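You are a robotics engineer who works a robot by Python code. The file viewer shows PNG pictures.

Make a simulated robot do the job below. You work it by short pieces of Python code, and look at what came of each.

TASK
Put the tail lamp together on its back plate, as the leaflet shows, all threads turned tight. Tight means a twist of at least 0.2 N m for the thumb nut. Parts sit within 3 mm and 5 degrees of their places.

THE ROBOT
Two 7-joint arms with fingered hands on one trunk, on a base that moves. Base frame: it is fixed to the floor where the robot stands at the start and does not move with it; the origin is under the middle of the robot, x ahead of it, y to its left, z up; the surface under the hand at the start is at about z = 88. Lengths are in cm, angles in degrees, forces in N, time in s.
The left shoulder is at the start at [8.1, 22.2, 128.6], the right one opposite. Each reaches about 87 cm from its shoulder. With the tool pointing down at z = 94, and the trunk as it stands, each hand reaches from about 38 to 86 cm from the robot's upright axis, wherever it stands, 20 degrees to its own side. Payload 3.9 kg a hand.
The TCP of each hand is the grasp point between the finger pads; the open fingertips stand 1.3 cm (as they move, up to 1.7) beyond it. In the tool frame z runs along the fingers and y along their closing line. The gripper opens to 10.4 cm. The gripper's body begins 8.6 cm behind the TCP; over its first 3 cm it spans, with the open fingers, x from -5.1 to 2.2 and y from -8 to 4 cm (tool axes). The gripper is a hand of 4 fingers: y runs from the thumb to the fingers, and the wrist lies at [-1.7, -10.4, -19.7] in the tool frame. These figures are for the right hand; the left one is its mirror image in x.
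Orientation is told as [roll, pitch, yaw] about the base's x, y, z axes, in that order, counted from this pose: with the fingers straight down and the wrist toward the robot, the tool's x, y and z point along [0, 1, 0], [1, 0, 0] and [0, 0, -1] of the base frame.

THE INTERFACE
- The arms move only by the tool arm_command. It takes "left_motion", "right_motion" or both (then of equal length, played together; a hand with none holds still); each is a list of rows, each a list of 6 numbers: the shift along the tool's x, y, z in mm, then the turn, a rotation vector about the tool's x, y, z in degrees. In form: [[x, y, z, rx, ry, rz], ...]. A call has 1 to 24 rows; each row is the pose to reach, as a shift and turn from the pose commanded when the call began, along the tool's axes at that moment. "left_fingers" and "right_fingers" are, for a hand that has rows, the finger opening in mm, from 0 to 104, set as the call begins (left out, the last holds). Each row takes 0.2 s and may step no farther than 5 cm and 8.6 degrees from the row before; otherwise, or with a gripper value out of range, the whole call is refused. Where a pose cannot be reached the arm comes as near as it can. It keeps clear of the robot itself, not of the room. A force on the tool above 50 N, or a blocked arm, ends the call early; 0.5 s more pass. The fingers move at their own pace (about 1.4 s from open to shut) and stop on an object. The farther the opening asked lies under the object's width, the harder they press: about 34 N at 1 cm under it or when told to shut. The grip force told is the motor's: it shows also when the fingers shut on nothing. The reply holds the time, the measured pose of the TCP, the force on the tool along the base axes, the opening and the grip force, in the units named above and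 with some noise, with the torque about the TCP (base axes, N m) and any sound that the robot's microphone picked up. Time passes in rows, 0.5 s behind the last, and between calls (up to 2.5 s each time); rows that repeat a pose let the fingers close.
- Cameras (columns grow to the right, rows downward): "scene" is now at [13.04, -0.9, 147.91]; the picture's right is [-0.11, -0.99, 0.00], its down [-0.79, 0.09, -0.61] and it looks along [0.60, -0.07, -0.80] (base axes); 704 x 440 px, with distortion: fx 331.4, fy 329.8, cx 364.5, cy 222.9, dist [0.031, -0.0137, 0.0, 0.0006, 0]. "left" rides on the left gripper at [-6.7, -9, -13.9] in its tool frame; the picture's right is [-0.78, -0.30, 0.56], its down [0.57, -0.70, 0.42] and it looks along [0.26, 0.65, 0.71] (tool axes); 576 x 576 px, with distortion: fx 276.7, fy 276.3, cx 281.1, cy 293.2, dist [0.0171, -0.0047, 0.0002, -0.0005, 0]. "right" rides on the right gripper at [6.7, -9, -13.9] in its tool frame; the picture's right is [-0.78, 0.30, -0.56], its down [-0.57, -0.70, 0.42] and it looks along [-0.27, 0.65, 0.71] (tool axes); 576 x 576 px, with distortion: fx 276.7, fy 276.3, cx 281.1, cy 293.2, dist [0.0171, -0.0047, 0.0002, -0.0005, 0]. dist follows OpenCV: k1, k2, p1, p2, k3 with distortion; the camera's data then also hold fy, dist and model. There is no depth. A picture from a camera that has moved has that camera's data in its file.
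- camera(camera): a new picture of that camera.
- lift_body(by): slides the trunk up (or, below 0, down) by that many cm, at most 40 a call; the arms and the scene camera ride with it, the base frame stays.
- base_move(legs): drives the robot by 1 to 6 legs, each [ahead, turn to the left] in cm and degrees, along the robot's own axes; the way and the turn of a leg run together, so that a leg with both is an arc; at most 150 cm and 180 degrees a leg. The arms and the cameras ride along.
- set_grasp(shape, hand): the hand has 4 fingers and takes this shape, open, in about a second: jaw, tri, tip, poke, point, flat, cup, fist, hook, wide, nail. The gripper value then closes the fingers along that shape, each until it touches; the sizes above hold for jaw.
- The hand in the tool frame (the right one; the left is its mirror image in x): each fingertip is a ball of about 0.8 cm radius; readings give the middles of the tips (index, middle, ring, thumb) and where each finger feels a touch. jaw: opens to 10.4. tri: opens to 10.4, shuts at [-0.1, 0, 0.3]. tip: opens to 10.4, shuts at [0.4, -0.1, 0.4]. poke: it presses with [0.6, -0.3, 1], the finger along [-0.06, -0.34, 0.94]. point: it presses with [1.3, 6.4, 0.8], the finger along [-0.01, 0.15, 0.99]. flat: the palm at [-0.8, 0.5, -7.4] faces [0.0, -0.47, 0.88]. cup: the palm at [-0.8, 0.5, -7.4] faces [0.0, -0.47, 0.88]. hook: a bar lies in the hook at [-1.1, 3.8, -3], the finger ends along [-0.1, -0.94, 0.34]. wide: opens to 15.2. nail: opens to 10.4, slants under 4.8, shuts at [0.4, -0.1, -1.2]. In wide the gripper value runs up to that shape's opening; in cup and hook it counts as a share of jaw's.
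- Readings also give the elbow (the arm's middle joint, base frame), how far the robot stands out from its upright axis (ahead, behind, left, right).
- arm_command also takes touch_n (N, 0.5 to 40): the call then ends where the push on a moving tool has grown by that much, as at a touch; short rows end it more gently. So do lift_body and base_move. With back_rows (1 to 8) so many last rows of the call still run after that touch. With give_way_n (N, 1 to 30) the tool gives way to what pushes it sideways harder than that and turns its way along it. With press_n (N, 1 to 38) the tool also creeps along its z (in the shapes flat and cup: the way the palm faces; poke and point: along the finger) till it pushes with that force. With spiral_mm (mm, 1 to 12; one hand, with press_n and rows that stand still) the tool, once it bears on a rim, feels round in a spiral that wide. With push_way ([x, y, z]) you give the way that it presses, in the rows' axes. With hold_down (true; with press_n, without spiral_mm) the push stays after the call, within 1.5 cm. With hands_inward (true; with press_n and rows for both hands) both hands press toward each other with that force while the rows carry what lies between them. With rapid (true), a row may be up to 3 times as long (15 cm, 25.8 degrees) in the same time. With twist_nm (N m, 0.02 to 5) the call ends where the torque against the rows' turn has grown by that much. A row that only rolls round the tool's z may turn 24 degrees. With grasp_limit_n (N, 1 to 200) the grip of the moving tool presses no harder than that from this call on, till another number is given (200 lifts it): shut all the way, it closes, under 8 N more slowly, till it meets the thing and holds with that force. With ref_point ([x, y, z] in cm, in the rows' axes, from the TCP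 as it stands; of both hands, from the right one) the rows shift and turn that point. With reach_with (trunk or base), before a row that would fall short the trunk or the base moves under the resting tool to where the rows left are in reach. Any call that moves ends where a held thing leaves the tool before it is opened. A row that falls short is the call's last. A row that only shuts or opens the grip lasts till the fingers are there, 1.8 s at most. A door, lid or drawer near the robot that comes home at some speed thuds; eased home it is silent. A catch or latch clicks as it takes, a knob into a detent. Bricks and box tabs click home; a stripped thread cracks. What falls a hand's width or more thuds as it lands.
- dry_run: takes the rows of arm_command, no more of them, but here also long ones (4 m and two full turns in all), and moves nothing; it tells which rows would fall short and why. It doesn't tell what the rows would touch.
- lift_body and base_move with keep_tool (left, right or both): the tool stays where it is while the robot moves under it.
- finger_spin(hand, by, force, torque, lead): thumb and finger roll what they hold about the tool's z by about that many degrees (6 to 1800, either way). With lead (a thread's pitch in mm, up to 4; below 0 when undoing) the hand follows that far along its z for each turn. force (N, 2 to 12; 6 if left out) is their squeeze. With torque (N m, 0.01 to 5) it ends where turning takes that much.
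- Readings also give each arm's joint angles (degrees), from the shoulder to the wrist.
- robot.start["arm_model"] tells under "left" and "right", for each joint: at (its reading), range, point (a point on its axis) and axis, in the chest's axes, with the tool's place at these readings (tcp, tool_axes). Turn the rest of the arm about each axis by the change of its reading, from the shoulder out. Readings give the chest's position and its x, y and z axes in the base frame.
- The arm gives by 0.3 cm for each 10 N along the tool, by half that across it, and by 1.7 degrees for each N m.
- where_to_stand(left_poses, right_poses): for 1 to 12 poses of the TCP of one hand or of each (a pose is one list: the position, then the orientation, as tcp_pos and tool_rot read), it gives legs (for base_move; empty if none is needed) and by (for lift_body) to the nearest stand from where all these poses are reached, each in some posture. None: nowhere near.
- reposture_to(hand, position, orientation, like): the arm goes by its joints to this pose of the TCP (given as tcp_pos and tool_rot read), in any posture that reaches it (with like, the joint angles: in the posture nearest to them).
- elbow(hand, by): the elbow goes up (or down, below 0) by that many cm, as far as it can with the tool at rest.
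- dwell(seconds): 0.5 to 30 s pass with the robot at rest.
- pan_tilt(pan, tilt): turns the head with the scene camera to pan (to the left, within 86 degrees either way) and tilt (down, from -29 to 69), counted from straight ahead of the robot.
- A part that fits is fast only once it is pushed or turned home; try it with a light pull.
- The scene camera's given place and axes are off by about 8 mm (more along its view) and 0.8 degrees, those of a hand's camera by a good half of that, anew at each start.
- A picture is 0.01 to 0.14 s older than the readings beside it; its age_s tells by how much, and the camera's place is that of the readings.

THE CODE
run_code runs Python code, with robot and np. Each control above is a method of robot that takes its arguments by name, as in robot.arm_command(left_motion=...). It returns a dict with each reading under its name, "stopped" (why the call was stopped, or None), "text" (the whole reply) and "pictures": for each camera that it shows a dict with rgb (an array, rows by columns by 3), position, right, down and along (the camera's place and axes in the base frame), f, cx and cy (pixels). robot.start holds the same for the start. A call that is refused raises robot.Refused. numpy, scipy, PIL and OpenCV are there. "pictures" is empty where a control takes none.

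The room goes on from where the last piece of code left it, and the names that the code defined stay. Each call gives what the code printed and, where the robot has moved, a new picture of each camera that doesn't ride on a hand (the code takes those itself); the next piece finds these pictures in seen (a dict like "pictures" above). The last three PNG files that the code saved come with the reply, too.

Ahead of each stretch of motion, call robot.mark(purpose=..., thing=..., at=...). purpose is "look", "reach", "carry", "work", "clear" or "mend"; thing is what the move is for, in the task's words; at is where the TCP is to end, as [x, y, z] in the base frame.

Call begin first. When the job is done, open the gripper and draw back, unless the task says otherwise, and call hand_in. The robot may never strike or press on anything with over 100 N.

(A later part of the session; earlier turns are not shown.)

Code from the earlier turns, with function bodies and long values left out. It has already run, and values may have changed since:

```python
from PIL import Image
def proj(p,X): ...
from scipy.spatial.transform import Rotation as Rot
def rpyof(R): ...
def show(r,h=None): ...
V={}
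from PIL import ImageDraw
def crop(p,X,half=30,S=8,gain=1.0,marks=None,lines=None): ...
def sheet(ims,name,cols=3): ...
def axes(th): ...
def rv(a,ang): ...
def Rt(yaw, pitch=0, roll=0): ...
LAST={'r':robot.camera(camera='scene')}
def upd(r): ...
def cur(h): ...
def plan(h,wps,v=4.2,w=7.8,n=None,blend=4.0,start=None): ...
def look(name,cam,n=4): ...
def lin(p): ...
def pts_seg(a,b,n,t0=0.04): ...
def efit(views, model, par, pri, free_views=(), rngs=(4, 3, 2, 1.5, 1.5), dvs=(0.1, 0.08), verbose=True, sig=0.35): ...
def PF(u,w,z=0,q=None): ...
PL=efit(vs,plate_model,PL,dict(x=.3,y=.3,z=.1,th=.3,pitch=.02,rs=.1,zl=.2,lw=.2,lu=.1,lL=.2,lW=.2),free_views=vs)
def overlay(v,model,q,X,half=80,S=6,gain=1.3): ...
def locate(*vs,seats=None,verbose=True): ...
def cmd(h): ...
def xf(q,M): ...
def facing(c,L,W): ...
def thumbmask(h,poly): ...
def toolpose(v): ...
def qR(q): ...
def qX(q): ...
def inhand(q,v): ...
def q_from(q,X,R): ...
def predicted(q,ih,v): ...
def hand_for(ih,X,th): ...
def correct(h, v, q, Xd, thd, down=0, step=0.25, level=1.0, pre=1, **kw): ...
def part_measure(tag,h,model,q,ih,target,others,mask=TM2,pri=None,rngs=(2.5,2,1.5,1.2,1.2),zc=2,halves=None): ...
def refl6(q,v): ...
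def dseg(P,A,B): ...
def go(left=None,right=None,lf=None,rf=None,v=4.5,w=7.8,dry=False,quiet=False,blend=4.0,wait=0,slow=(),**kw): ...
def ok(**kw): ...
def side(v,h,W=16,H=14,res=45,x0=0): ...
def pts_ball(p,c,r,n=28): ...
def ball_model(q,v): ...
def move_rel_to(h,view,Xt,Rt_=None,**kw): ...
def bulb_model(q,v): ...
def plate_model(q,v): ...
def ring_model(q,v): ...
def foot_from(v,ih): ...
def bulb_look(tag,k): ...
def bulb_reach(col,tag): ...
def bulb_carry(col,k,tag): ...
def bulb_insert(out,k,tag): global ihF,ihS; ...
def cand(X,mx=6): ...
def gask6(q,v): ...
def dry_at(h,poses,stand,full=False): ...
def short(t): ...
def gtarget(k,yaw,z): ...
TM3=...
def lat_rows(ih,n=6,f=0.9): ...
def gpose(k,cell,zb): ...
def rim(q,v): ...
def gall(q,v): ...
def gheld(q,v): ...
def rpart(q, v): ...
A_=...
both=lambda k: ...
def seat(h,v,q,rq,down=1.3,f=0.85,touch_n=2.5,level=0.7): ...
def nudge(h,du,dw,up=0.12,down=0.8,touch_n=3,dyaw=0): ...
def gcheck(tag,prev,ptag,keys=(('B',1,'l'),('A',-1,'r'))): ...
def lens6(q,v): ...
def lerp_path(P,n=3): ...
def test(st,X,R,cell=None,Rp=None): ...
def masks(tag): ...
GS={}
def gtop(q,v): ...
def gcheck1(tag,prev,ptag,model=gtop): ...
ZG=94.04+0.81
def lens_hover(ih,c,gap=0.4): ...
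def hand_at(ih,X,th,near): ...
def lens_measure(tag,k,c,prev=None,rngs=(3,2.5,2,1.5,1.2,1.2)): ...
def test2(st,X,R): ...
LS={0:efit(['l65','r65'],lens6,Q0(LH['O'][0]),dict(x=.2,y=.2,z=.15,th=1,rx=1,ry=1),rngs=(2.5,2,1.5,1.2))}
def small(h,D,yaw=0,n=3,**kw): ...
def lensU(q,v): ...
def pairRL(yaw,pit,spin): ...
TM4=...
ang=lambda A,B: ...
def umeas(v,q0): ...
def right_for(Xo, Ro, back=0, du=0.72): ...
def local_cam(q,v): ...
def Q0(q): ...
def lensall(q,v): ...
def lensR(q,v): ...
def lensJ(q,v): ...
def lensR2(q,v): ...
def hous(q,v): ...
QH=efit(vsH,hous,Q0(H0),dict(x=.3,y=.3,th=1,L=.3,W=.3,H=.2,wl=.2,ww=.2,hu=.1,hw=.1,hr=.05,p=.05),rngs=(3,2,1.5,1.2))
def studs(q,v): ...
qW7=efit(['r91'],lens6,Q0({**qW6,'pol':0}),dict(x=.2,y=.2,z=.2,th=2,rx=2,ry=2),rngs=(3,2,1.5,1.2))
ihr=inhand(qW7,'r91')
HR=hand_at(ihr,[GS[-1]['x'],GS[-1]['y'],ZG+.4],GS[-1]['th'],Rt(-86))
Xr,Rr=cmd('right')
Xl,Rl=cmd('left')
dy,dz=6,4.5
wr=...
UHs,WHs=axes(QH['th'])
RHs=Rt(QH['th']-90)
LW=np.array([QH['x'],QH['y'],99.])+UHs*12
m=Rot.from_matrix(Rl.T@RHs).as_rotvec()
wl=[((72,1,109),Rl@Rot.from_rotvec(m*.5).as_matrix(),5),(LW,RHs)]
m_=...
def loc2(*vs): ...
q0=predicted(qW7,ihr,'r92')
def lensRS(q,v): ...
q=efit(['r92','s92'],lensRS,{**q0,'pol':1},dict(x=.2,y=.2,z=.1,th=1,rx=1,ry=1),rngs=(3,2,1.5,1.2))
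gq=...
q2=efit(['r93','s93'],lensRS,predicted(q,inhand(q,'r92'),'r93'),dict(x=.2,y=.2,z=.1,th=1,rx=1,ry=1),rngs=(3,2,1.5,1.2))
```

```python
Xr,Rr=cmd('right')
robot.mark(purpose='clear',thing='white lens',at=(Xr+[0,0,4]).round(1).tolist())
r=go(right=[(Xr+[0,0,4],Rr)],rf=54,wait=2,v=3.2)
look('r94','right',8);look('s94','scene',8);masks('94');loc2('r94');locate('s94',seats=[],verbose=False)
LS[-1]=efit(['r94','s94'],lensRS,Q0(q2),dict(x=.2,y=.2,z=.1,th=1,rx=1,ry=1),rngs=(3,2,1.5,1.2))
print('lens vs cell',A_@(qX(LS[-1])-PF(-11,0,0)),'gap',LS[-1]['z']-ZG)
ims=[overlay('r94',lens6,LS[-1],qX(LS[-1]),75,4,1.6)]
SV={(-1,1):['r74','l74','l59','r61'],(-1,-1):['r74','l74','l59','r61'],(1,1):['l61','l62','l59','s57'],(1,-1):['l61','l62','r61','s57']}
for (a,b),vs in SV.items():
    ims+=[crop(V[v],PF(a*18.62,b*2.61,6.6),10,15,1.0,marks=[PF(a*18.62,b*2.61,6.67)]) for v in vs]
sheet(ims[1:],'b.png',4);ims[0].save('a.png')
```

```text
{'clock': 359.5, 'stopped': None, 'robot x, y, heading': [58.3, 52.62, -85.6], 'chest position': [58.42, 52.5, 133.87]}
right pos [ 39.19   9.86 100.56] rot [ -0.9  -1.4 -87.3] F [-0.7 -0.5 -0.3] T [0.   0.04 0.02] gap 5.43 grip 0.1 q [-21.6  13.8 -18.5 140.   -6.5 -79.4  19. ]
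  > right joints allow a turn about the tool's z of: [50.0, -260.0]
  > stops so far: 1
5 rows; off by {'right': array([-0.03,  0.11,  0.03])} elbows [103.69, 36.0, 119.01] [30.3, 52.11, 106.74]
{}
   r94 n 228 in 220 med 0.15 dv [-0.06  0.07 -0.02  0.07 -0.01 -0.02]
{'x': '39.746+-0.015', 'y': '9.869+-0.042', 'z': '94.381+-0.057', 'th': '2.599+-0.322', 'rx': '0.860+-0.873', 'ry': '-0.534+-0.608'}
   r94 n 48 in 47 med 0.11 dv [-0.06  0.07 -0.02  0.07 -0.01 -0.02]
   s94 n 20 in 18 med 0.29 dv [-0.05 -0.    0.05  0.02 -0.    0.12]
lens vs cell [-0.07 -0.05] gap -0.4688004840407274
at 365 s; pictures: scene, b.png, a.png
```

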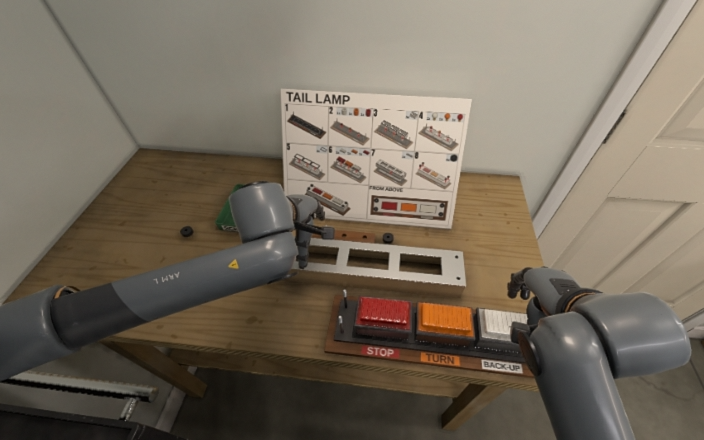

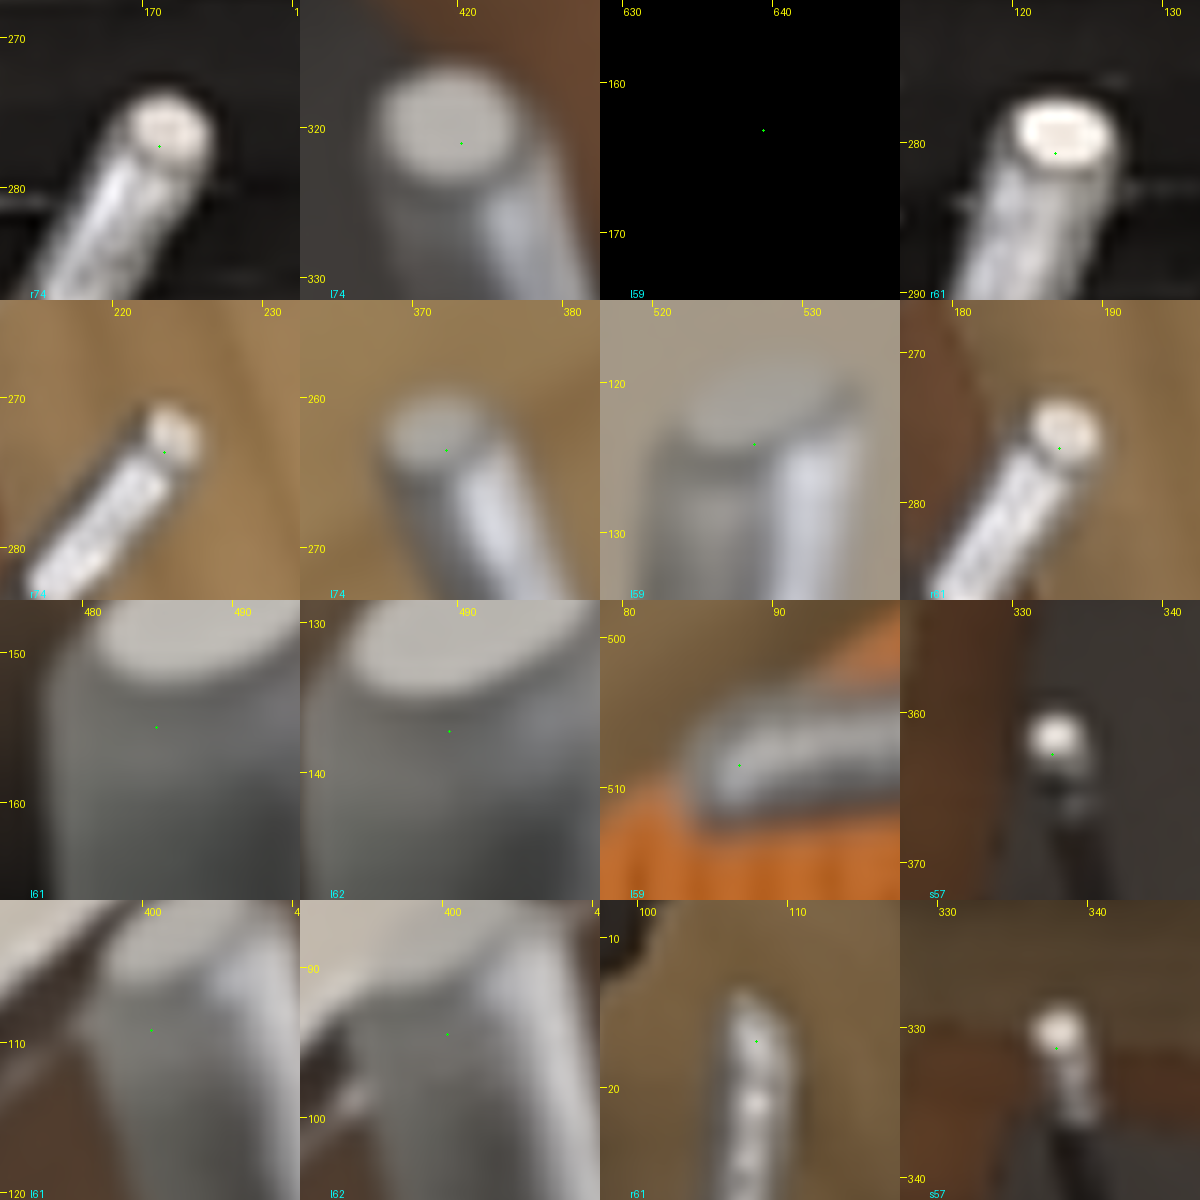

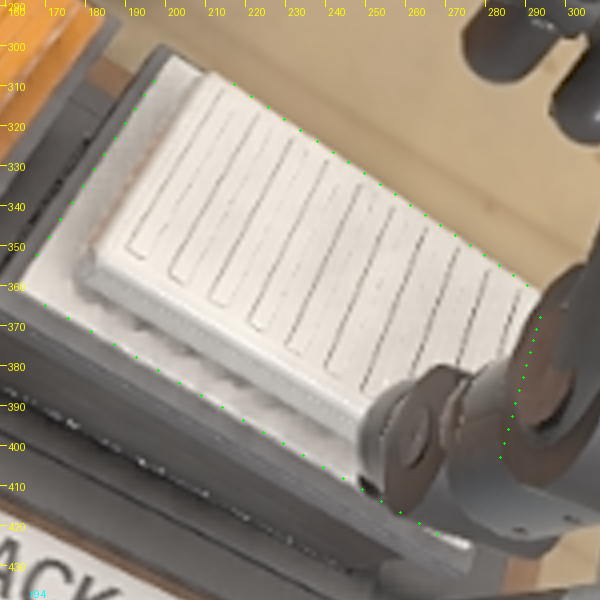

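```python
import inspect
for n,c in (('s95','scene'),('l95','left'),('r95','right')): look(n,c,6)
Image.fromarray(np.clip(V['s95']['rgb'],0,255).astype(np.uint8)).resize((1408,880),Image.LANCZOS).save('a.png')
im=Image.new('RGB',(1728,864))
for i,n in enumerate(('l95','r95')): im.paste(Image.fromarray(np.clip(V[n]['rgb'],0,255).astype(np.uint8)).resize((864,864),Image.LANCZOS),(864*i,0))
im.save('b.png')
show(LAST['r'])
```

```text
{'clock': 359.5, 'stopped': None, 'robot x, y, heading': [58.3, 52.62, -85.6], 'chest position': [58.42, 52.5, 133.87]}
left pos [78.68 -0.14 98.92] rot [ -0.2  -0.1 -86.5] F [-0.2  0.4  1.2] T [-0.02  0.    0.02] gap 9.36 grip 0.1 q [ 26.2  55.5 -52.2 119.6  19.8 -69.1  66.5]
right pos [ 39.19   9.86 100.56] rot [ -0.9  -1.4 -87.3] F [-0.7 -0.5 -0.3] T [0.   0.04 0.02] gap 5.43 grip 0.1 q [-21.6  13.8 -18.5 140.   -6.5 -79.4  19. ]
  > right joints allow a turn about the tool's z of: [50.0, -260.0]
  > stops so far: 1
at 373 s; pictures: a.png, b.png
```

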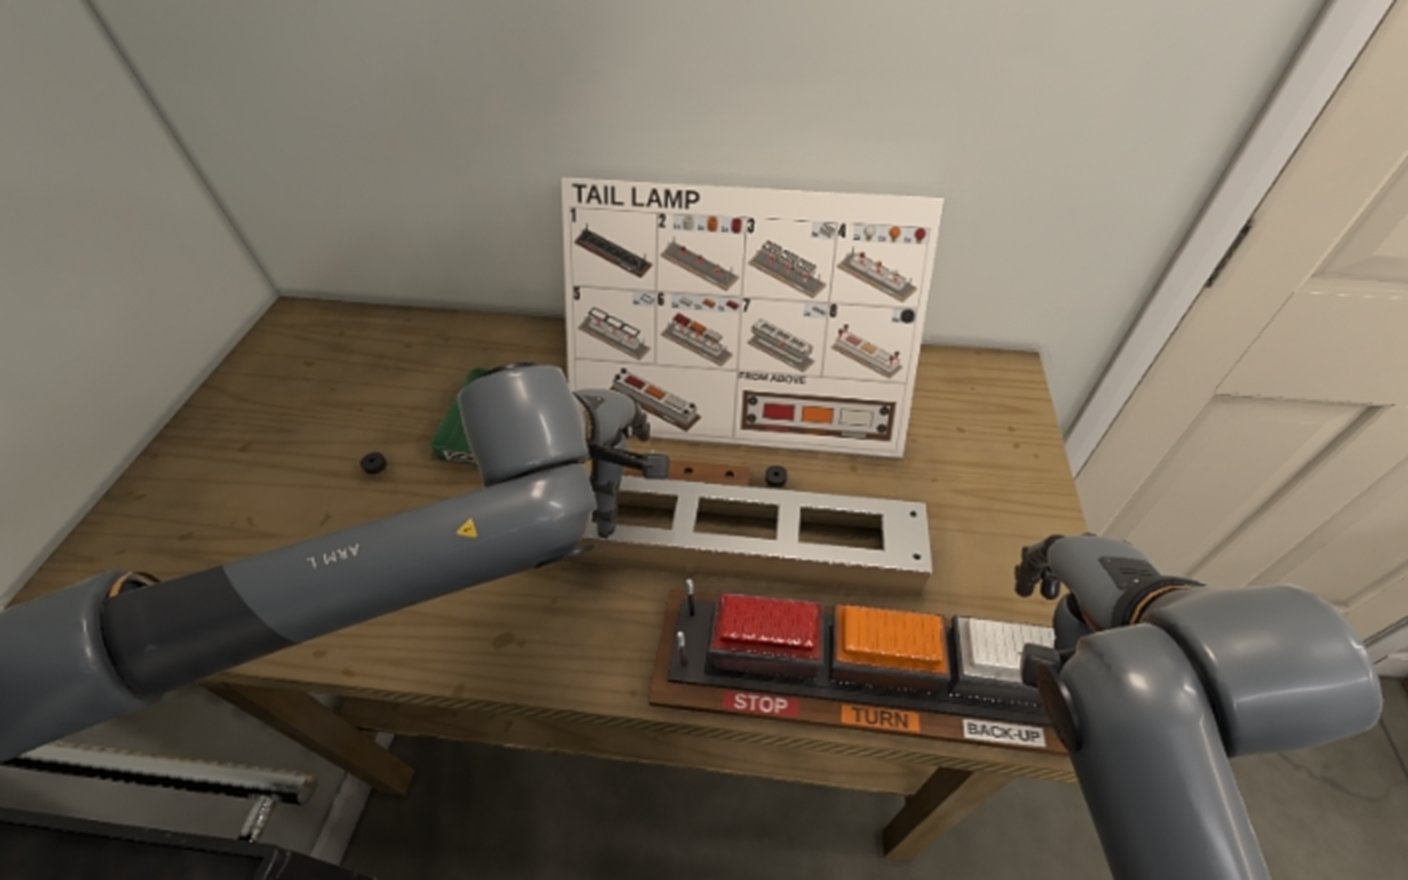

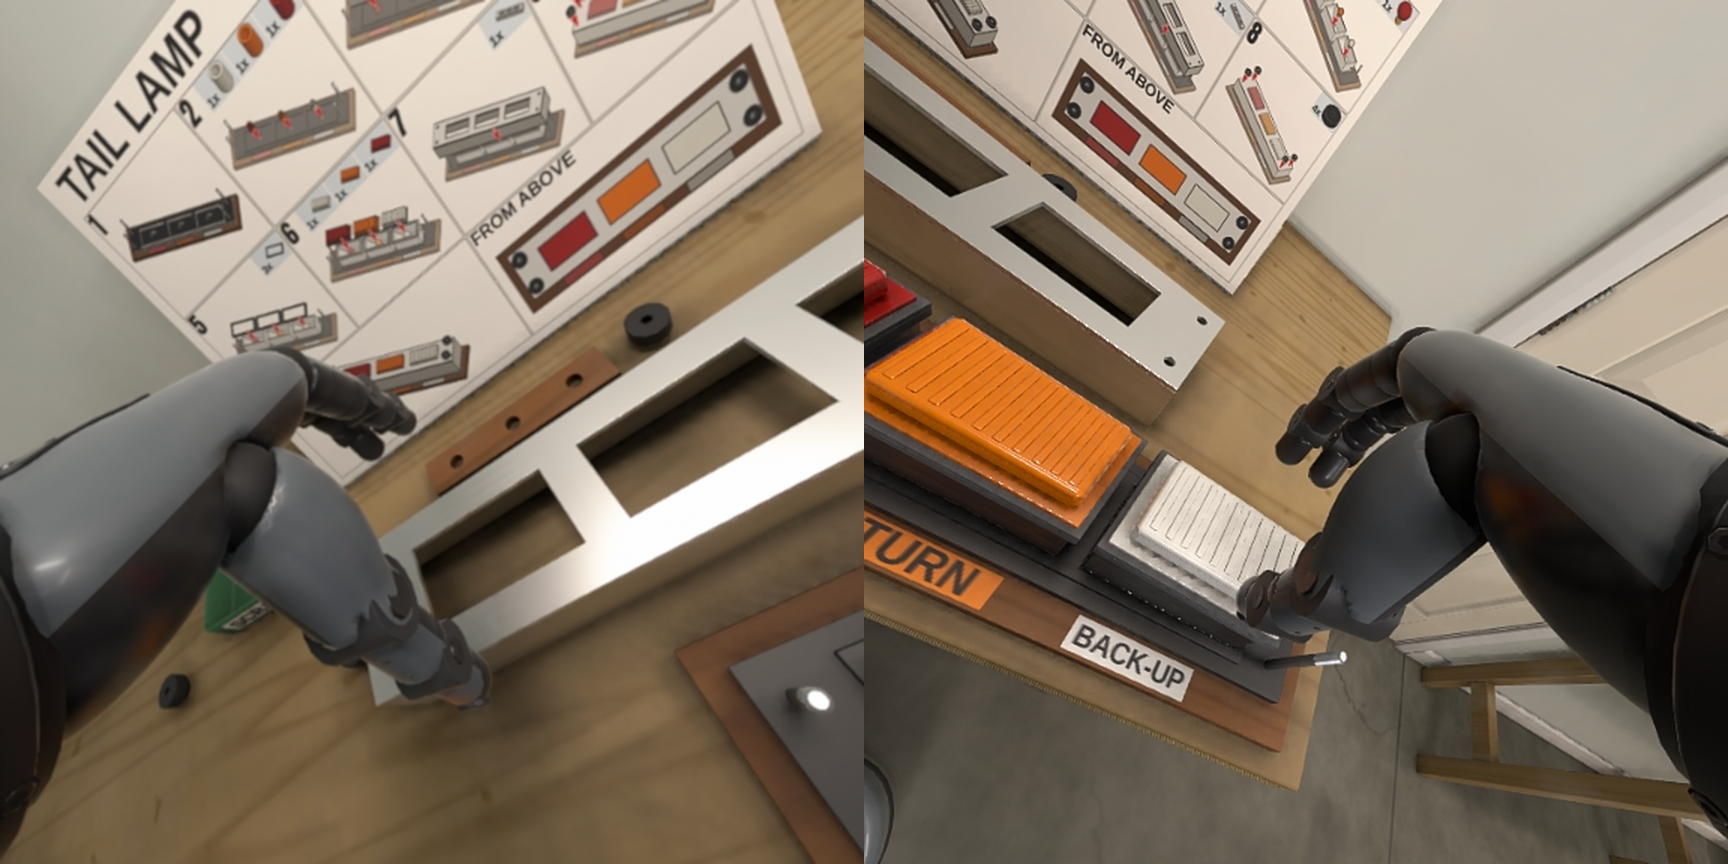

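```python
c=robot.camera(camera='left');print({k:v for k,v in c.items() if k not in('pictures','text')});print(c['text'][:1500])
print(LAST['r']['left_fingertips'],LAST['r']['right_fingertips'])
print(QH,PL)
```

```text
{'stopped': None, 'taken': ''}
taken
[[-1.14, 5.85, 0.29], [1.09, 5.97, 0.34], [2.98, -0.66, -5.43], [0.02, -6.02, 0.14]] [[1.07, 3.52, 0.48], [-1.13, 3.52, 0.41], [-3.02, -0.6, -5.45], [-0.02, -3.68, 0.34]]
{'x': np.float64(66.74188107492472), 'y': np.float64(-0.8343290417277714), 'z': 88.0, 'th': np.float64(3.598385444880627), 'rx': 0, 'ry': 0, 'L': np.float64(40.03498527901742), 'W': np.float64(8.46324044945054), 'H': np.float64(5.415648733809343), 'p': np.float64(11.009511392536162), 'wl': np.float64(8.690035085365412), 'ww': np.float64(4.515266048296686), 'hu': np.float64(18.619003949072848), 'hw': np.float64(2.608288167797658), 'hr': np.float64(0.34076063036321497), '_q0': {'x': 66.8, 'y': -0.9, 'z': 88.0, 'th': 3.7, 'rx': 0, 'ry': 0}} {'x': np.float64(50.7929361988806), 'y': np.float64(10.640042957536446), 'z': np.float64(89.96622742689674), 'th': np.float64(3.710199459798984), 'pitch': np.float64(11.003044093976436), 'rs': np.float64(1.0706626038747231), 'zl': np.float64(-0.743141062535467), 'lw': np.float64(5.207476773067638), 'lu': np.float64(0.017469488001035677), 'lL': np.float64(7.032315363144421), 'lW': np.float64(1.636337638939865), 'bL': 43, 'bf': 6.25, 'bb': -5.2}
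at 375 s; pictures: none, as the robot has not moved
```

```python
X,R=toolpose('l95');print(X,rpyof(R))
im=Image.fromarray(np.clip(V['l95']['rgb'],0,255).astype(np.uint8)).resize((1152,1152),Image.LANCZOS);d=ImageDraw.Draw(im)
for xo in (-3,-1,0,1,2,3,4,6.6,9,12):
    for y in (-2.6,2.6):
        uv=proj(V['l95'],X+R@[xo,y,-1.0])[0]*2+.5
        d.ellipse([uv[0]-3,uv[1]-3,uv[0]+3,uv[1]+3],fill=(0,255,0) if y>0 else (255,0,0));d.text((uv[0]+4,uv[1]),str(xo),fill='yellow')
im.save('a.png')
```

```text
[78.75 -0.17 98.95] [ -0.09  -0.12 -86.52]
at 375 s; pictures: a.png
```

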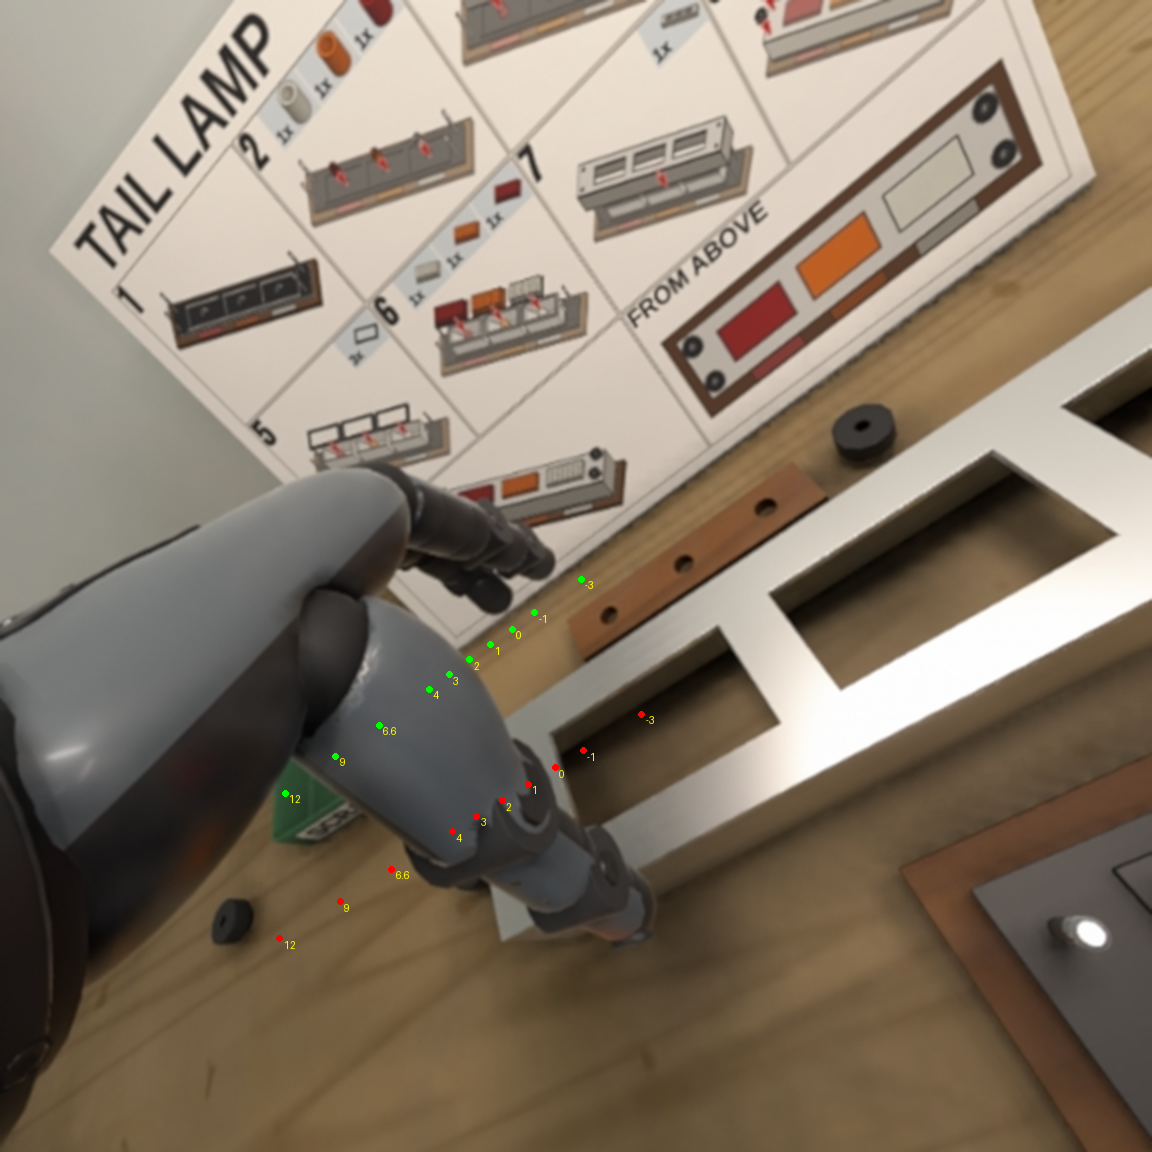

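```python
V['l95']['mask']=thumbmask('left',TM4);V['r95']['mask']=thumbmask('right',TM3)
q=efit(['l95'],hous,QH,dict(x=.5,y=.5,th=1));q=efit(['r95'],hous,QH,dict(x=.5,y=.5,th=1))
locate('r95',seats=[]);print(toolpose('r95')[0],cur('right')[0],cmd('right')[0],cmd('left')[0])
UG=18.2;CH=np.array([QH['x'],QH['y'],0]);print(UHs,WHs,rpyof(RHs))
GL=CH+UHs*UG+[0,0,92.45];GR=CH-UHs*UG+[0,0,92.45];print(GL,GR)
Lw=[(GL+[0,0,5.5],RHs),(GL,RHs)];Rw=[(GR+[0,0,7.5],RHs),(GR,RHs)]
print(ok(left=Lw,right=Rw,slow=['left','right']))
RP=Rt(PL['th']-90)
for z in (102,94.4):
    print(ok(left=[(GL+[0,0,9.5],RHs),(PF(UG,0,z-PL['z']),RP)],right=[(GR+[0,0,9.5],RHs),(PF(-UG,0,z-PL['z']),RP)]))
```

```text
{'x': '66.791+-0.008', 'y': '-0.843+-0.005', 'th': '3.506+-0.038'}
   l95 n 146 in 118 med 0.20 dv None
{'x': '66.721+-0.008', 'y': '-0.963+-0.012', 'th': '3.582+-0.061'}
   r95 n 156 in 148 med 0.13 dv None
{}
   r95 n 72 in 72 med 0.17 dv [-0.05  0.03 -0.05  0.01 -0.03 -0.02]
[ 39.11   9.99 100.64] [ 39.19   9.86 100.56] [ 39.21   9.74 100.54] [78.65 -0.08 98.96]
[1.   0.06 0.  ] [-0.06  1.    0.  ] [  0.    0.  -86.4]
[84.91  0.31 92.45] [48.58 -1.98 92.45]
10 rows: every row is in reach
left fingertips at the last pose, as now bent (base frame): [[84.1, -5.7, 92.2], [86.4, -5.6, 92.1], [87.9, 1.2, 97.9], [84.5, 6.3, 92.4]]
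right fingertips at the last pose, as now bent (base frame): [[49.8, -5.4, 92.0], [47.7, -5.5, 92.0], [45.5, -1.5, 97.8], [48.4, 1.6, 92.1]]
True
9 rows: every row is in reach
left fingertips at the last pose, as now bent (base frame): [[68.2, 5.8, 101.7], [70.5, 5.9, 101.6], [71.9, 12.7, 107.4], [68.6, 17.8, 101.9]]
right fingertips at the last pose, as now bent (base frame): [[33.9, 6.0, 101.6], [31.8, 5.9, 101.6], [29.6, 10.0, 107.4], [32.4, 13.1, 101.7]]
True
10 rows: every row is in reach
left fingertips at the last pose, as now bent (base frame): [[68.2, 5.8, 94.1], [70.5, 5.9, 94.0], [71.9, 12.7, 99.8], [68.6, 17.8, 94.3]]
right fingertips at the last pose, as now bent (base frame): [[33.9, 6.0, 94.0], [31.8, 5.9, 94.0], [29.6, 10.0, 99.8], [32.4, 13.1, 94.1]]
True
at 385 s; pictures: scene
```

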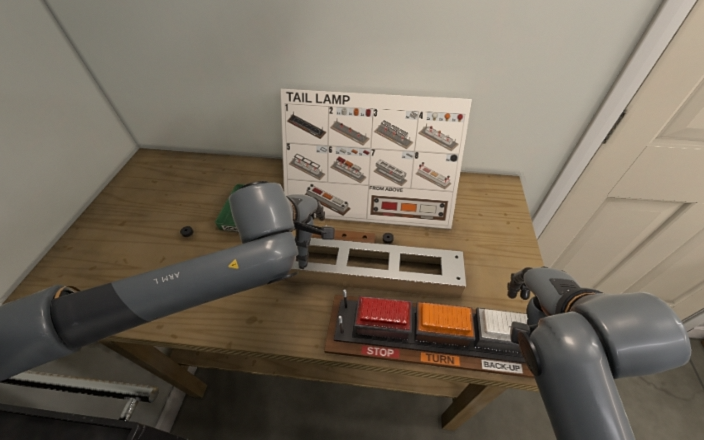

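```python
GL=CH+UHs*UG+[0.03,-0.03,92.45];GR=CH-UHs*UG+[0,-0.1,92.45]
robot.mark(purpose='reach',thing='housing',at=GR.round(1).tolist())
r=go(left=[(GL+[0,0,5.8],RHs,3),(GL,RHs)],right=[(GR+[0,0,7.5],RHs),(GR,RHs)],rf=104,v=3.5,slow=['left','right'])
print(r['left_fingertips'],r['right_fingertips'])
look('l96','left');look('r96','right')
def pair(tag,name='b.png',gain=1.0):
    im=Image.new('RGB',(1728,864))
    for i,n in enumerate(('l'+tag,'r'+tag)): im.paste(Image.fromarray((255*(np.clip(V[n]['rgb'],0,255)/255)**(1/gain)).astype(np.uint8)).resize((864,864),Image.LANCZOS),(864*i,0))
    im.save(name)
pair('96')
```

```text
{'clock': 389.5, 'stopped': None, 'robot x, y, heading': [58.3, 52.62, -85.6], 'chest position': [58.42, 52.55, 133.96]}
left pos [84.8   0.26 92.35] rot [ -0.2  -0.1 -86.5] F [-0.2  1.5  0.7] T [ 0.01 -0.02  0.02] gap 9.36 grip 0.0 q [ 18.4  58.6 -51.1 111.6  16.8 -54.9  63.9]
right pos [48.51 -2.05 92.34] rot [ -0.1   0.2 -86.4] F [ 0.2 -0.5 -0.1] T [-0.01  0.03  0.  ] gap 9.44 grip 0.0 q [  2.9  13.5 -27.7 106.4  -6.6 -71.1  34. ]
  > left joints allow a turn about the tool's z of: [220.0, -90.0]
  > right joints allow a turn about the tool's z of: [50.0, -230.0]
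  > stops so far: 1
11 rows; off by {'left': array([-0.14, -0.02, -0.1 ]), 'right': array([-0.07,  0.03, -0.11])} elbows [104.85, 39.76, 118.83] [31.74, 39.33, 105.84]
[[-1.14, 5.85, 0.29], [1.09, 5.97, 0.34], [2.98, -0.66, -5.43], [0.02, -6.02, 0.14]] [[1.22, 5.85, 0.38], [-1.11, 5.91, 0.4], [-3.02, -0.6, -5.45], [0.08, -5.96, 0.1]]
at 392 s; pictures: scene, b.png
```

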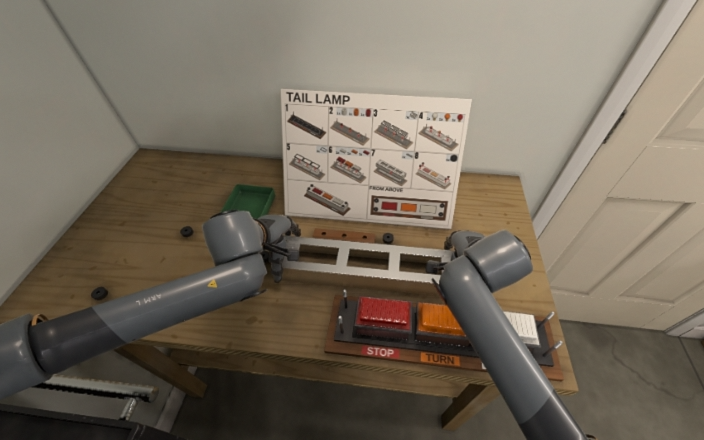

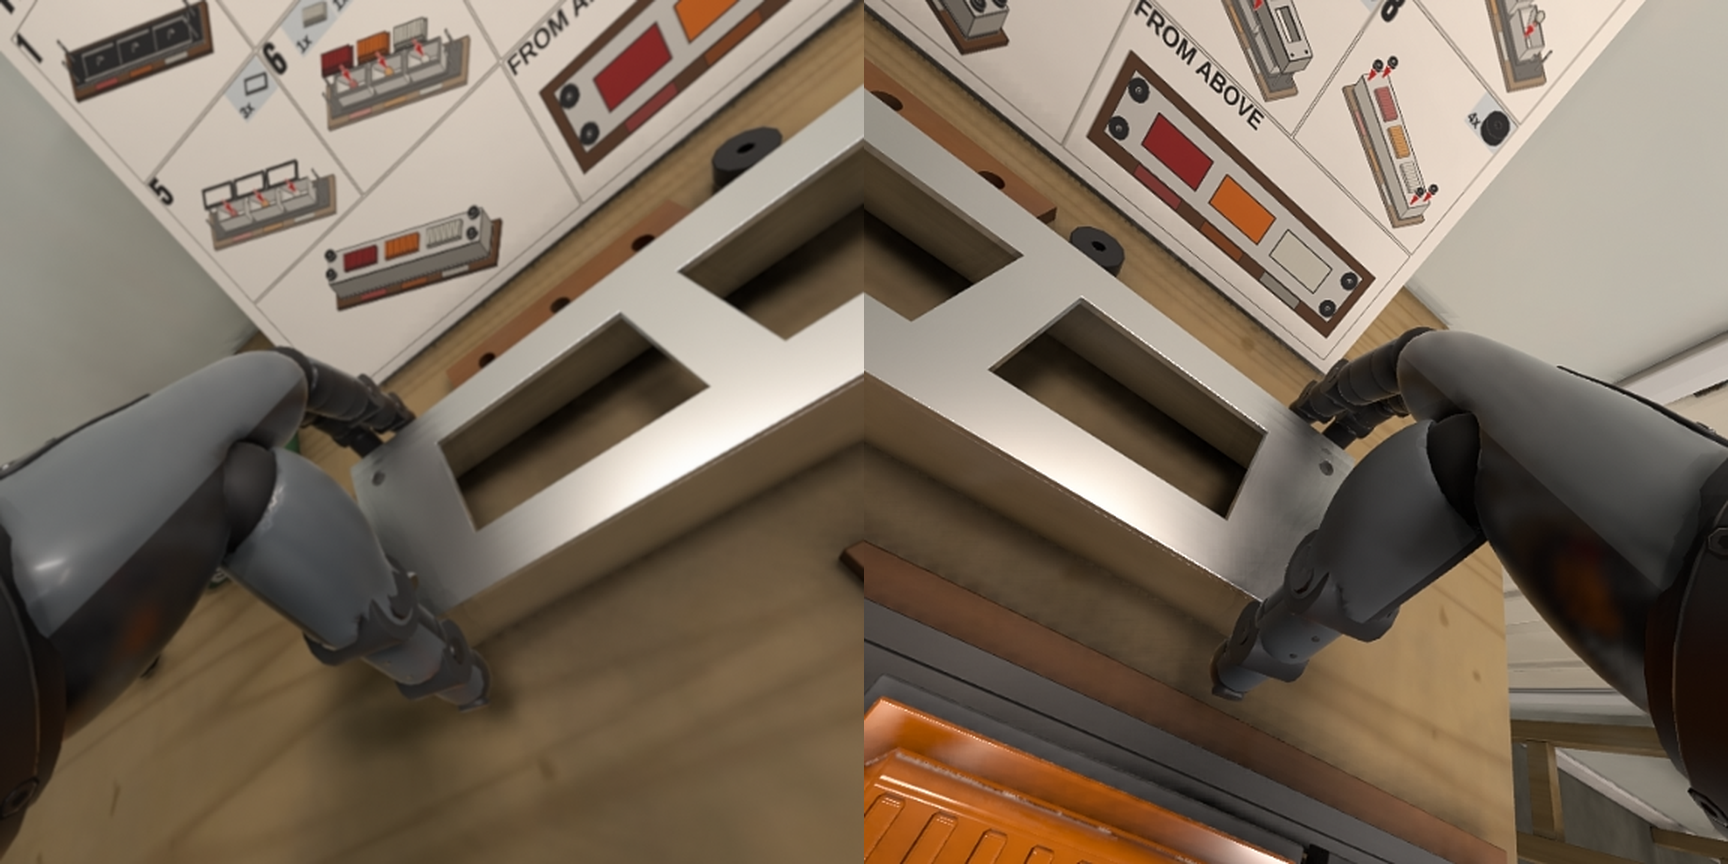

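```python
V['l96']['mask']=thumbmask('left',TM4);V['r96']['mask']=thumbmask('right',TM4)
for v in ('l96','r96'): efit([v],hous,QH,dict(x=.5,y=.5,z=.5,th=1,rx=1,ry=1))
robot.mark(purpose='reach',thing='housing',at=GR.round(1).tolist())
r=upd(robot.arm_command(left_motion=[[0]*6],right_motion=[[0]*6],left_fingers=0,right_fingers=0,grasp_limit_n=10));show(r);print(r['left_fingertips'],r['right_fingertips'])
look('l97','left');look('r97','right');pair('97')
for v in ('l97','r97'):
    V[v]['mask']=thumbmask(V[v]['cam'],TM3);efit([v],hous,QH,dict(x=.5,y=.5,z=.5,th=1,rx=1,ry=1))
```

```text
{'x': '66.685+-0.010', 'y': '-0.969+-0.036', 'z': '87.960+-0.035', 'th': '3.838+-0.132', 'rx': '-0.369+-0.155', 'ry': '-0.201+-0.161'}
   l96 n 123 in 98 med 0.17 dv None
{'x': '66.772+-0.011', 'y': '-0.886+-0.021', 'z': '87.971+-0.018', 'th': '3.645+-0.042', 'rx': '-0.181+-0.147', 'ry': '-0.080+-0.066'}
   r96 n 122 in 79 med 0.23 dv None
{'clock': 393.9, 'stopped': None, 'robot x, y, heading': [58.3, 52.62, -85.6], 'chest position': [58.43, 52.54, 133.96]}
left pos [84.81  0.24 92.31] rot [ -0.2  -0.1 -86.5] F [ 0.4  0.  -0.6] T [ 0.01 -0.01  0.01] gap 8.1 grip 9.6 q [ 18.4  58.5 -51.1 111.5  16.8 -54.9  63.9]
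right pos [48.52 -2.06 92.35] rot [ -0.1   0.2 -86.4] F [-0.2 -0.2  0.1] T [-0.01 -0.04 -0.02] gap 8.4 grip 7.2 q [  2.9  13.5 -27.7 106.5  -6.6 -71.1  34. ]
  > left_mean force: [0.08, -0.22, -0.24]
  > left_touch: [-, [1.13, 4.16, 0.34], -, [0.02, -4.18, 0.05]]
  > right_mean force: [-0.02, -0.27, 0.04]
  > right_touch: [-, [-1.01, 4.0, 0.37], -, [0.07, -4.37, -0.55]]
  > left joints allow a turn about the tool's z of: [220.0, -90.0]
  > right joints allow a turn about the tool's z of: [50.0, -230.0]
  > stops so far: 1
[[-1.16, 5.13, 0.41], [1.09, 4.89, 0.34], [2.98, -0.66, -5.43], [0.01, -4.92, 0.28]] [[1.1, 5.12, 0.39], [-1.06, 4.74, 0.43], [-3.02, -0.6, -5.45], [-0.01, -5.21, 0.3]]
{'x': '66.677+-0.012', 'y': '-0.984+-0.036', 'z': '87.903+-0.034', 'th': '3.549+-0.138', 'rx': '-0.677+-0.162', 'ry': '-0.271+-0.166'}
   l97 n 119 in 98 med 0.20 dv None
{'x': '66.763+-0.010', 'y': '-0.874+-0.029', 'z': '87.944+-0.029', 'th': '3.192+-0.122', 'rx': '-0.117+-0.136', 'ry': '0.138+-0.150'}
   r97 n 121 in 83 med 0.21 dv None
at 394 s; pictures: scene, b.png
```

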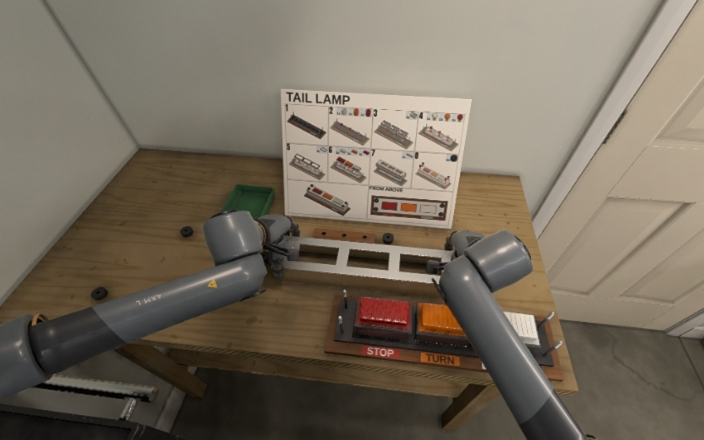

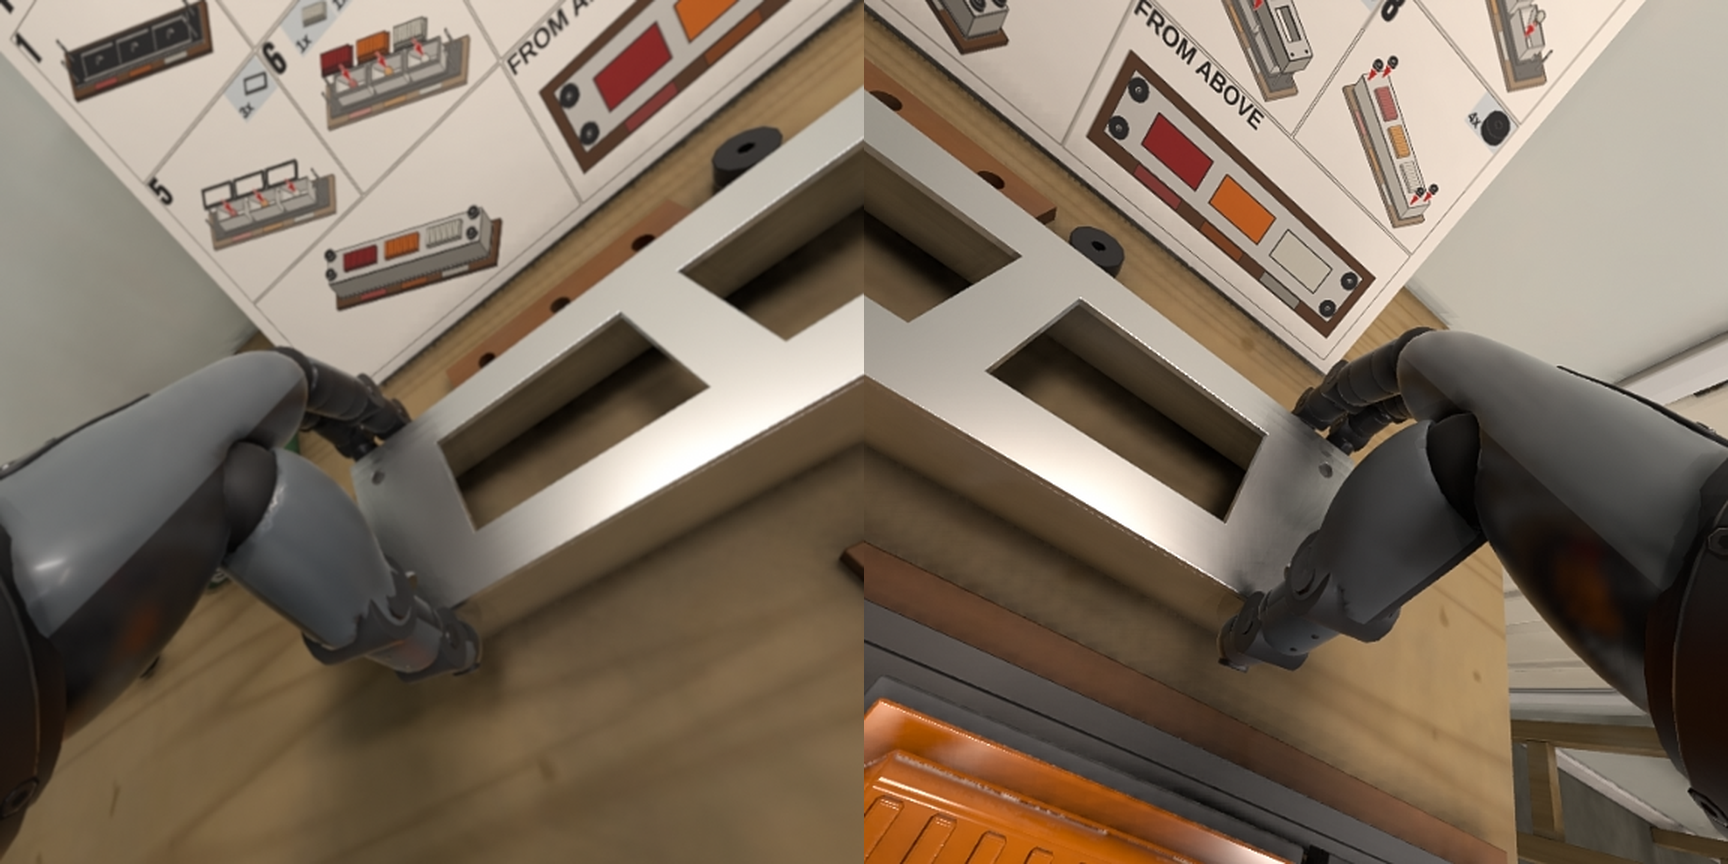

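```python
def rows2(Pl,Pr,**kw):
    # Pl,Pr: lists of base-frame shifts from the commanded pose
    a={}
    for h,P in (('left',Pl),('right',Pr)):
        X,R=cur(h);a[h+'_motion']=[np.r_[10*R.T@np.array(p[:3],float),(R.T@np.array(p[3:6],float) if len(p)>3 else [0,0,0])].round(3).tolist() for p in P]
    r=upd(robot.arm_command(**a,**kw));show(r);return r
robot.mark(purpose='carry',thing='housing',at=PF(-UG,0,94.4-PL['z']).round(1).tolist())
P=[[0,0,z] for z in (0.3,0.8,1.5,2.2,2.6)]
r=rows2(P,P)
look('l98','left');look('r98','right');pair('98')
QQ={}
for v in ('l98','r98'):
    V[v]['mask']=thumbmask(V[v]['cam'],TM3);q0=dict(QH);q0['z']=90.55;q0['_q0']={k:q0[k] for k in ('x','y','z','th','rx','ry')}
    QQ[v]=efit([v],hous,q0,dict(x=.5,y=.5,z=.5,th=1,rx=1,ry=1),rngs=(6,4,3,2,1.5))
print(r['left_fingertips'],r['right_fingertips'])
```

```text
{'clock': 395.5, 'stopped': None, 'robot x, y, heading': [58.3, 52.62, -85.6], 'chest position': [58.42, 52.52, 133.96]}
left pos [84.87  0.21 95.  ] rot [ -0.2   0.  -86.5] F [ 0.1 -0.4 -1.7] T [0.06 0.02 0.02] gap 8.09 grip 9.9 q [ 19.2  60.9 -49.2 115.4  20.  -57.7  63.1]
right pos [48.7  -2.08 94.99] rot [ -0.1   0.1 -86.4] F [ 1.1 -0.5 -0.9] T [-0.07 -0.01  0.02] gap 8.37 grip 9.4 q [  4.   13.4 -26.9 109.6  -5.7 -75.1  33. ]
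  > left_touch: [[-1.16, 4.35, -1.13], [1.07, 4.34, 0.4], -, [-0.11, -4.04, 0.23]]
  > right_touch: [[1.23, 4.22, -0.98], [-1.12, 4.2, 0.4], -, [0.04, -4.16, -0.11]]
  > left joints allow a turn about the tool's z of: [220.0, -80.0]
  > right joints allow a turn about the tool's z of: [60.0, -230.0]
  > stops so far: 1
{'x': '66.701+-0.010', 'y': '-0.789+-0.038', 'z': '90.504+-0.036', 'th': '3.567+-0.123', 'rx': '0.029+-0.158', 'ry': '-0.167+-0.150'}
   l98 n 120 in 101 med 0.15 dv None
{'x': '66.760+-0.010', 'y': '-1.000+-0.029', 'z': '90.464+-0.029', 'th': '3.348+-0.114', 'rx': '-0.200+-0.137', 'ry': '0.009+-0.139'}
   r98 n 120 in 84 med 0.21 dv None
[[-1.13, 5.0, 0.39], [1.08, 4.88, 0.39], [3.02, -0.57, -6.36], [0.06, -4.74, 0.33]] [[1.04, 4.78, 0.47], [-1.12, 4.71, 0.43], [-3.0, -0.52, -6.39], [0.02, -4.72, 0.36]]
at 396 s; pictures: scene, b.png
```

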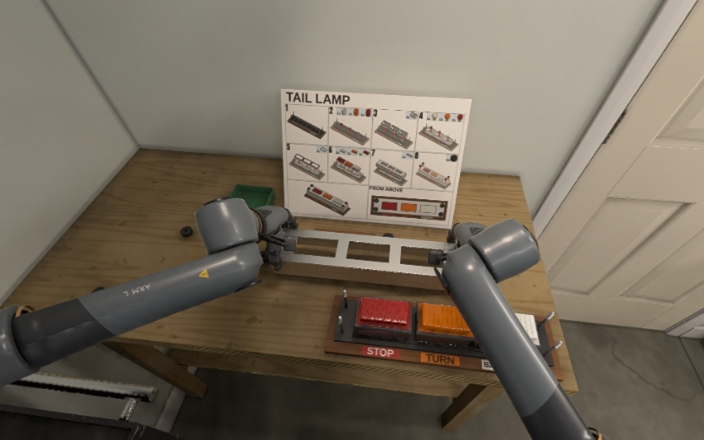

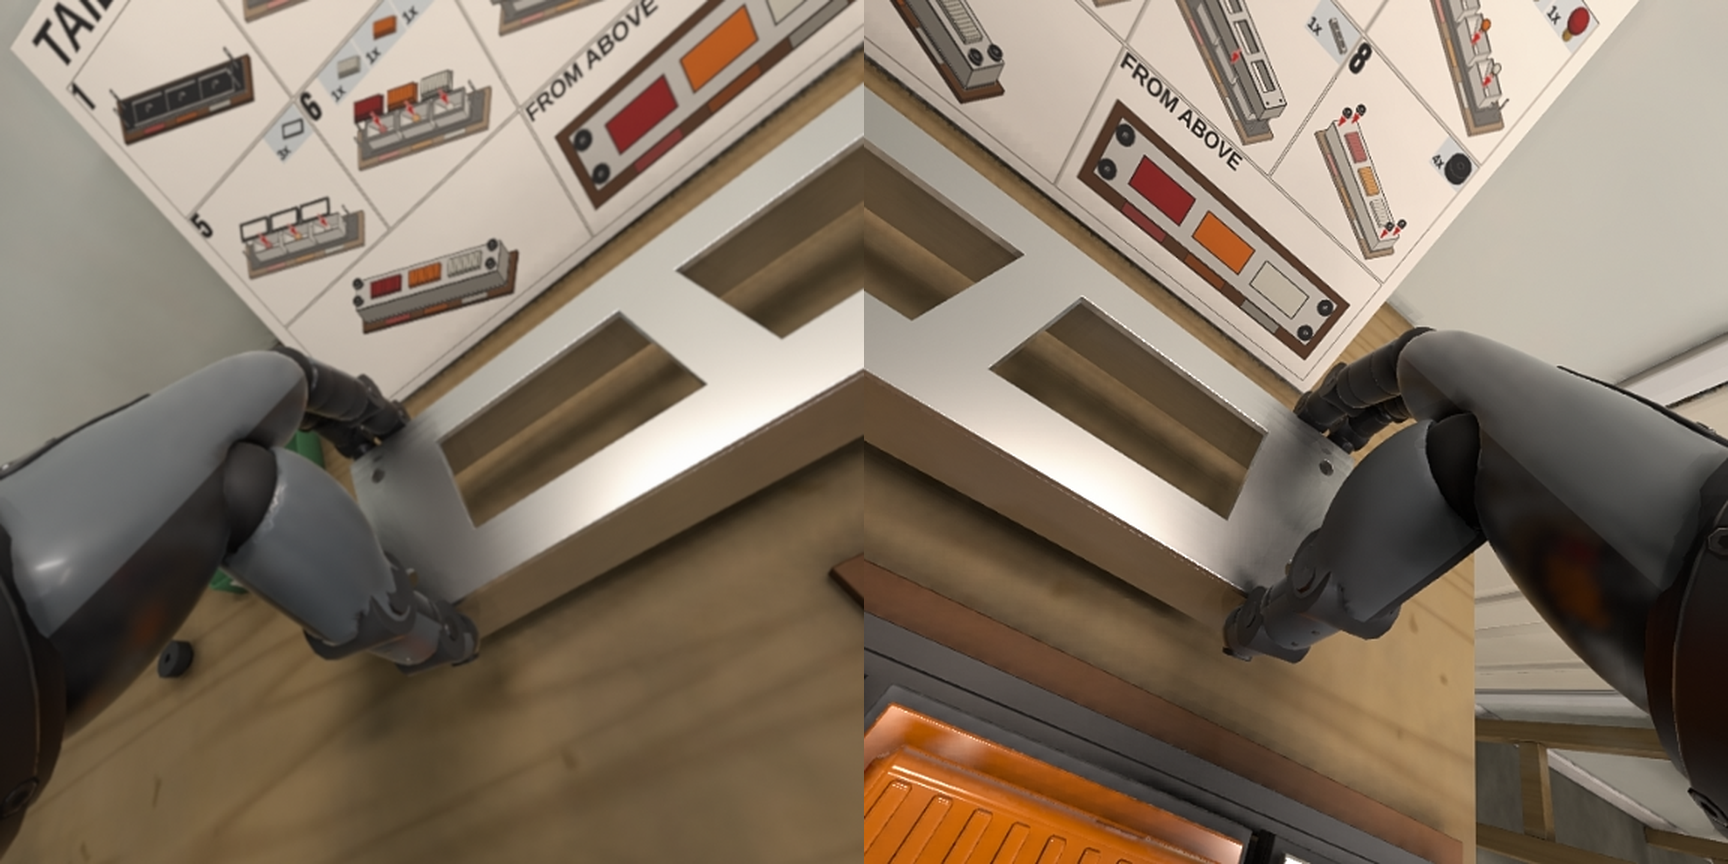

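```python
XL,RL=cmd('left');XR,RR=cmd('right');print(XL,XR)
C0=np.array([66.73,-0.90,90.48]);th0=3.6
def both_at(C,th,ref):
    C0,th0,XL,RL,XR,RR=ref;Rz=rv([0,0,1],np.radians(th-th0));C=np.array(C,float)
    return (C+Rz@(XL-C0),Rz@RL),(C+Rz@(XR-C0),Rz@RR)
ref=(C0,th0,XL,RL,XR,RR)
C1=C0-UHs*6+[0,0,8.1];C2=np.array([PL['x'],PL['y']-0.05,98.6]);C3=np.array([PL['x'],PL['y']-0.05,97.7])
W=[both_at(C1,3.62,ref),both_at(C2,3.71,ref),both_at(C3,3.71,ref)]
Lw=[(*W[0][0],2.5),(*W[1][0],0.8),W[2][0]];Rw=[(*W[0][1],2.5),(*W[1][1],0.8),W[2][1]]
pl=plan('left',Lw,2.5,7.8,start=(XL,RL));pr=plan('right',Rw,2.5,7.8,start=(XR,RR))
for a,b in zip(pl,pr): 
    c=(a[0]+b[0])/2-(XL+XR)/2+C0;print((A_.T@(c-PF(0,0,0)))[:2].round(2),c[2].round(2),np.linalg.norm(a[0]-b[0]).round(3))
if ok(left=Lw,right=Rw,v=2.5):
    r=go(left=Lw,right=Rw,v=2.5)
    look('l99','left');look('r99','right');pair('99')
```

```text
[84.95  0.28 95.05] [48.59 -2.06 95.04]
Traceback (most recent call last):
  File "code173", line 12, in <module>
    c=(a[0]+b[0])/2-(XL+XR)/2+C0;print((A_.T@(c-PF(0,0,0)))[:2].round(2),c[2].round(2),np.linalg.norm(a[0]-b[0]).round(3))
                                        ~~~~^^~~~~~~~~~~~~
ValueError: matmul: Input operand 1 has a mismatch in its core dimension 0, with gufunc signature (n?,k),(k,m?)->(n?,m?) (size 3 is different from 2)
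at 396 s; pictures: scene
```

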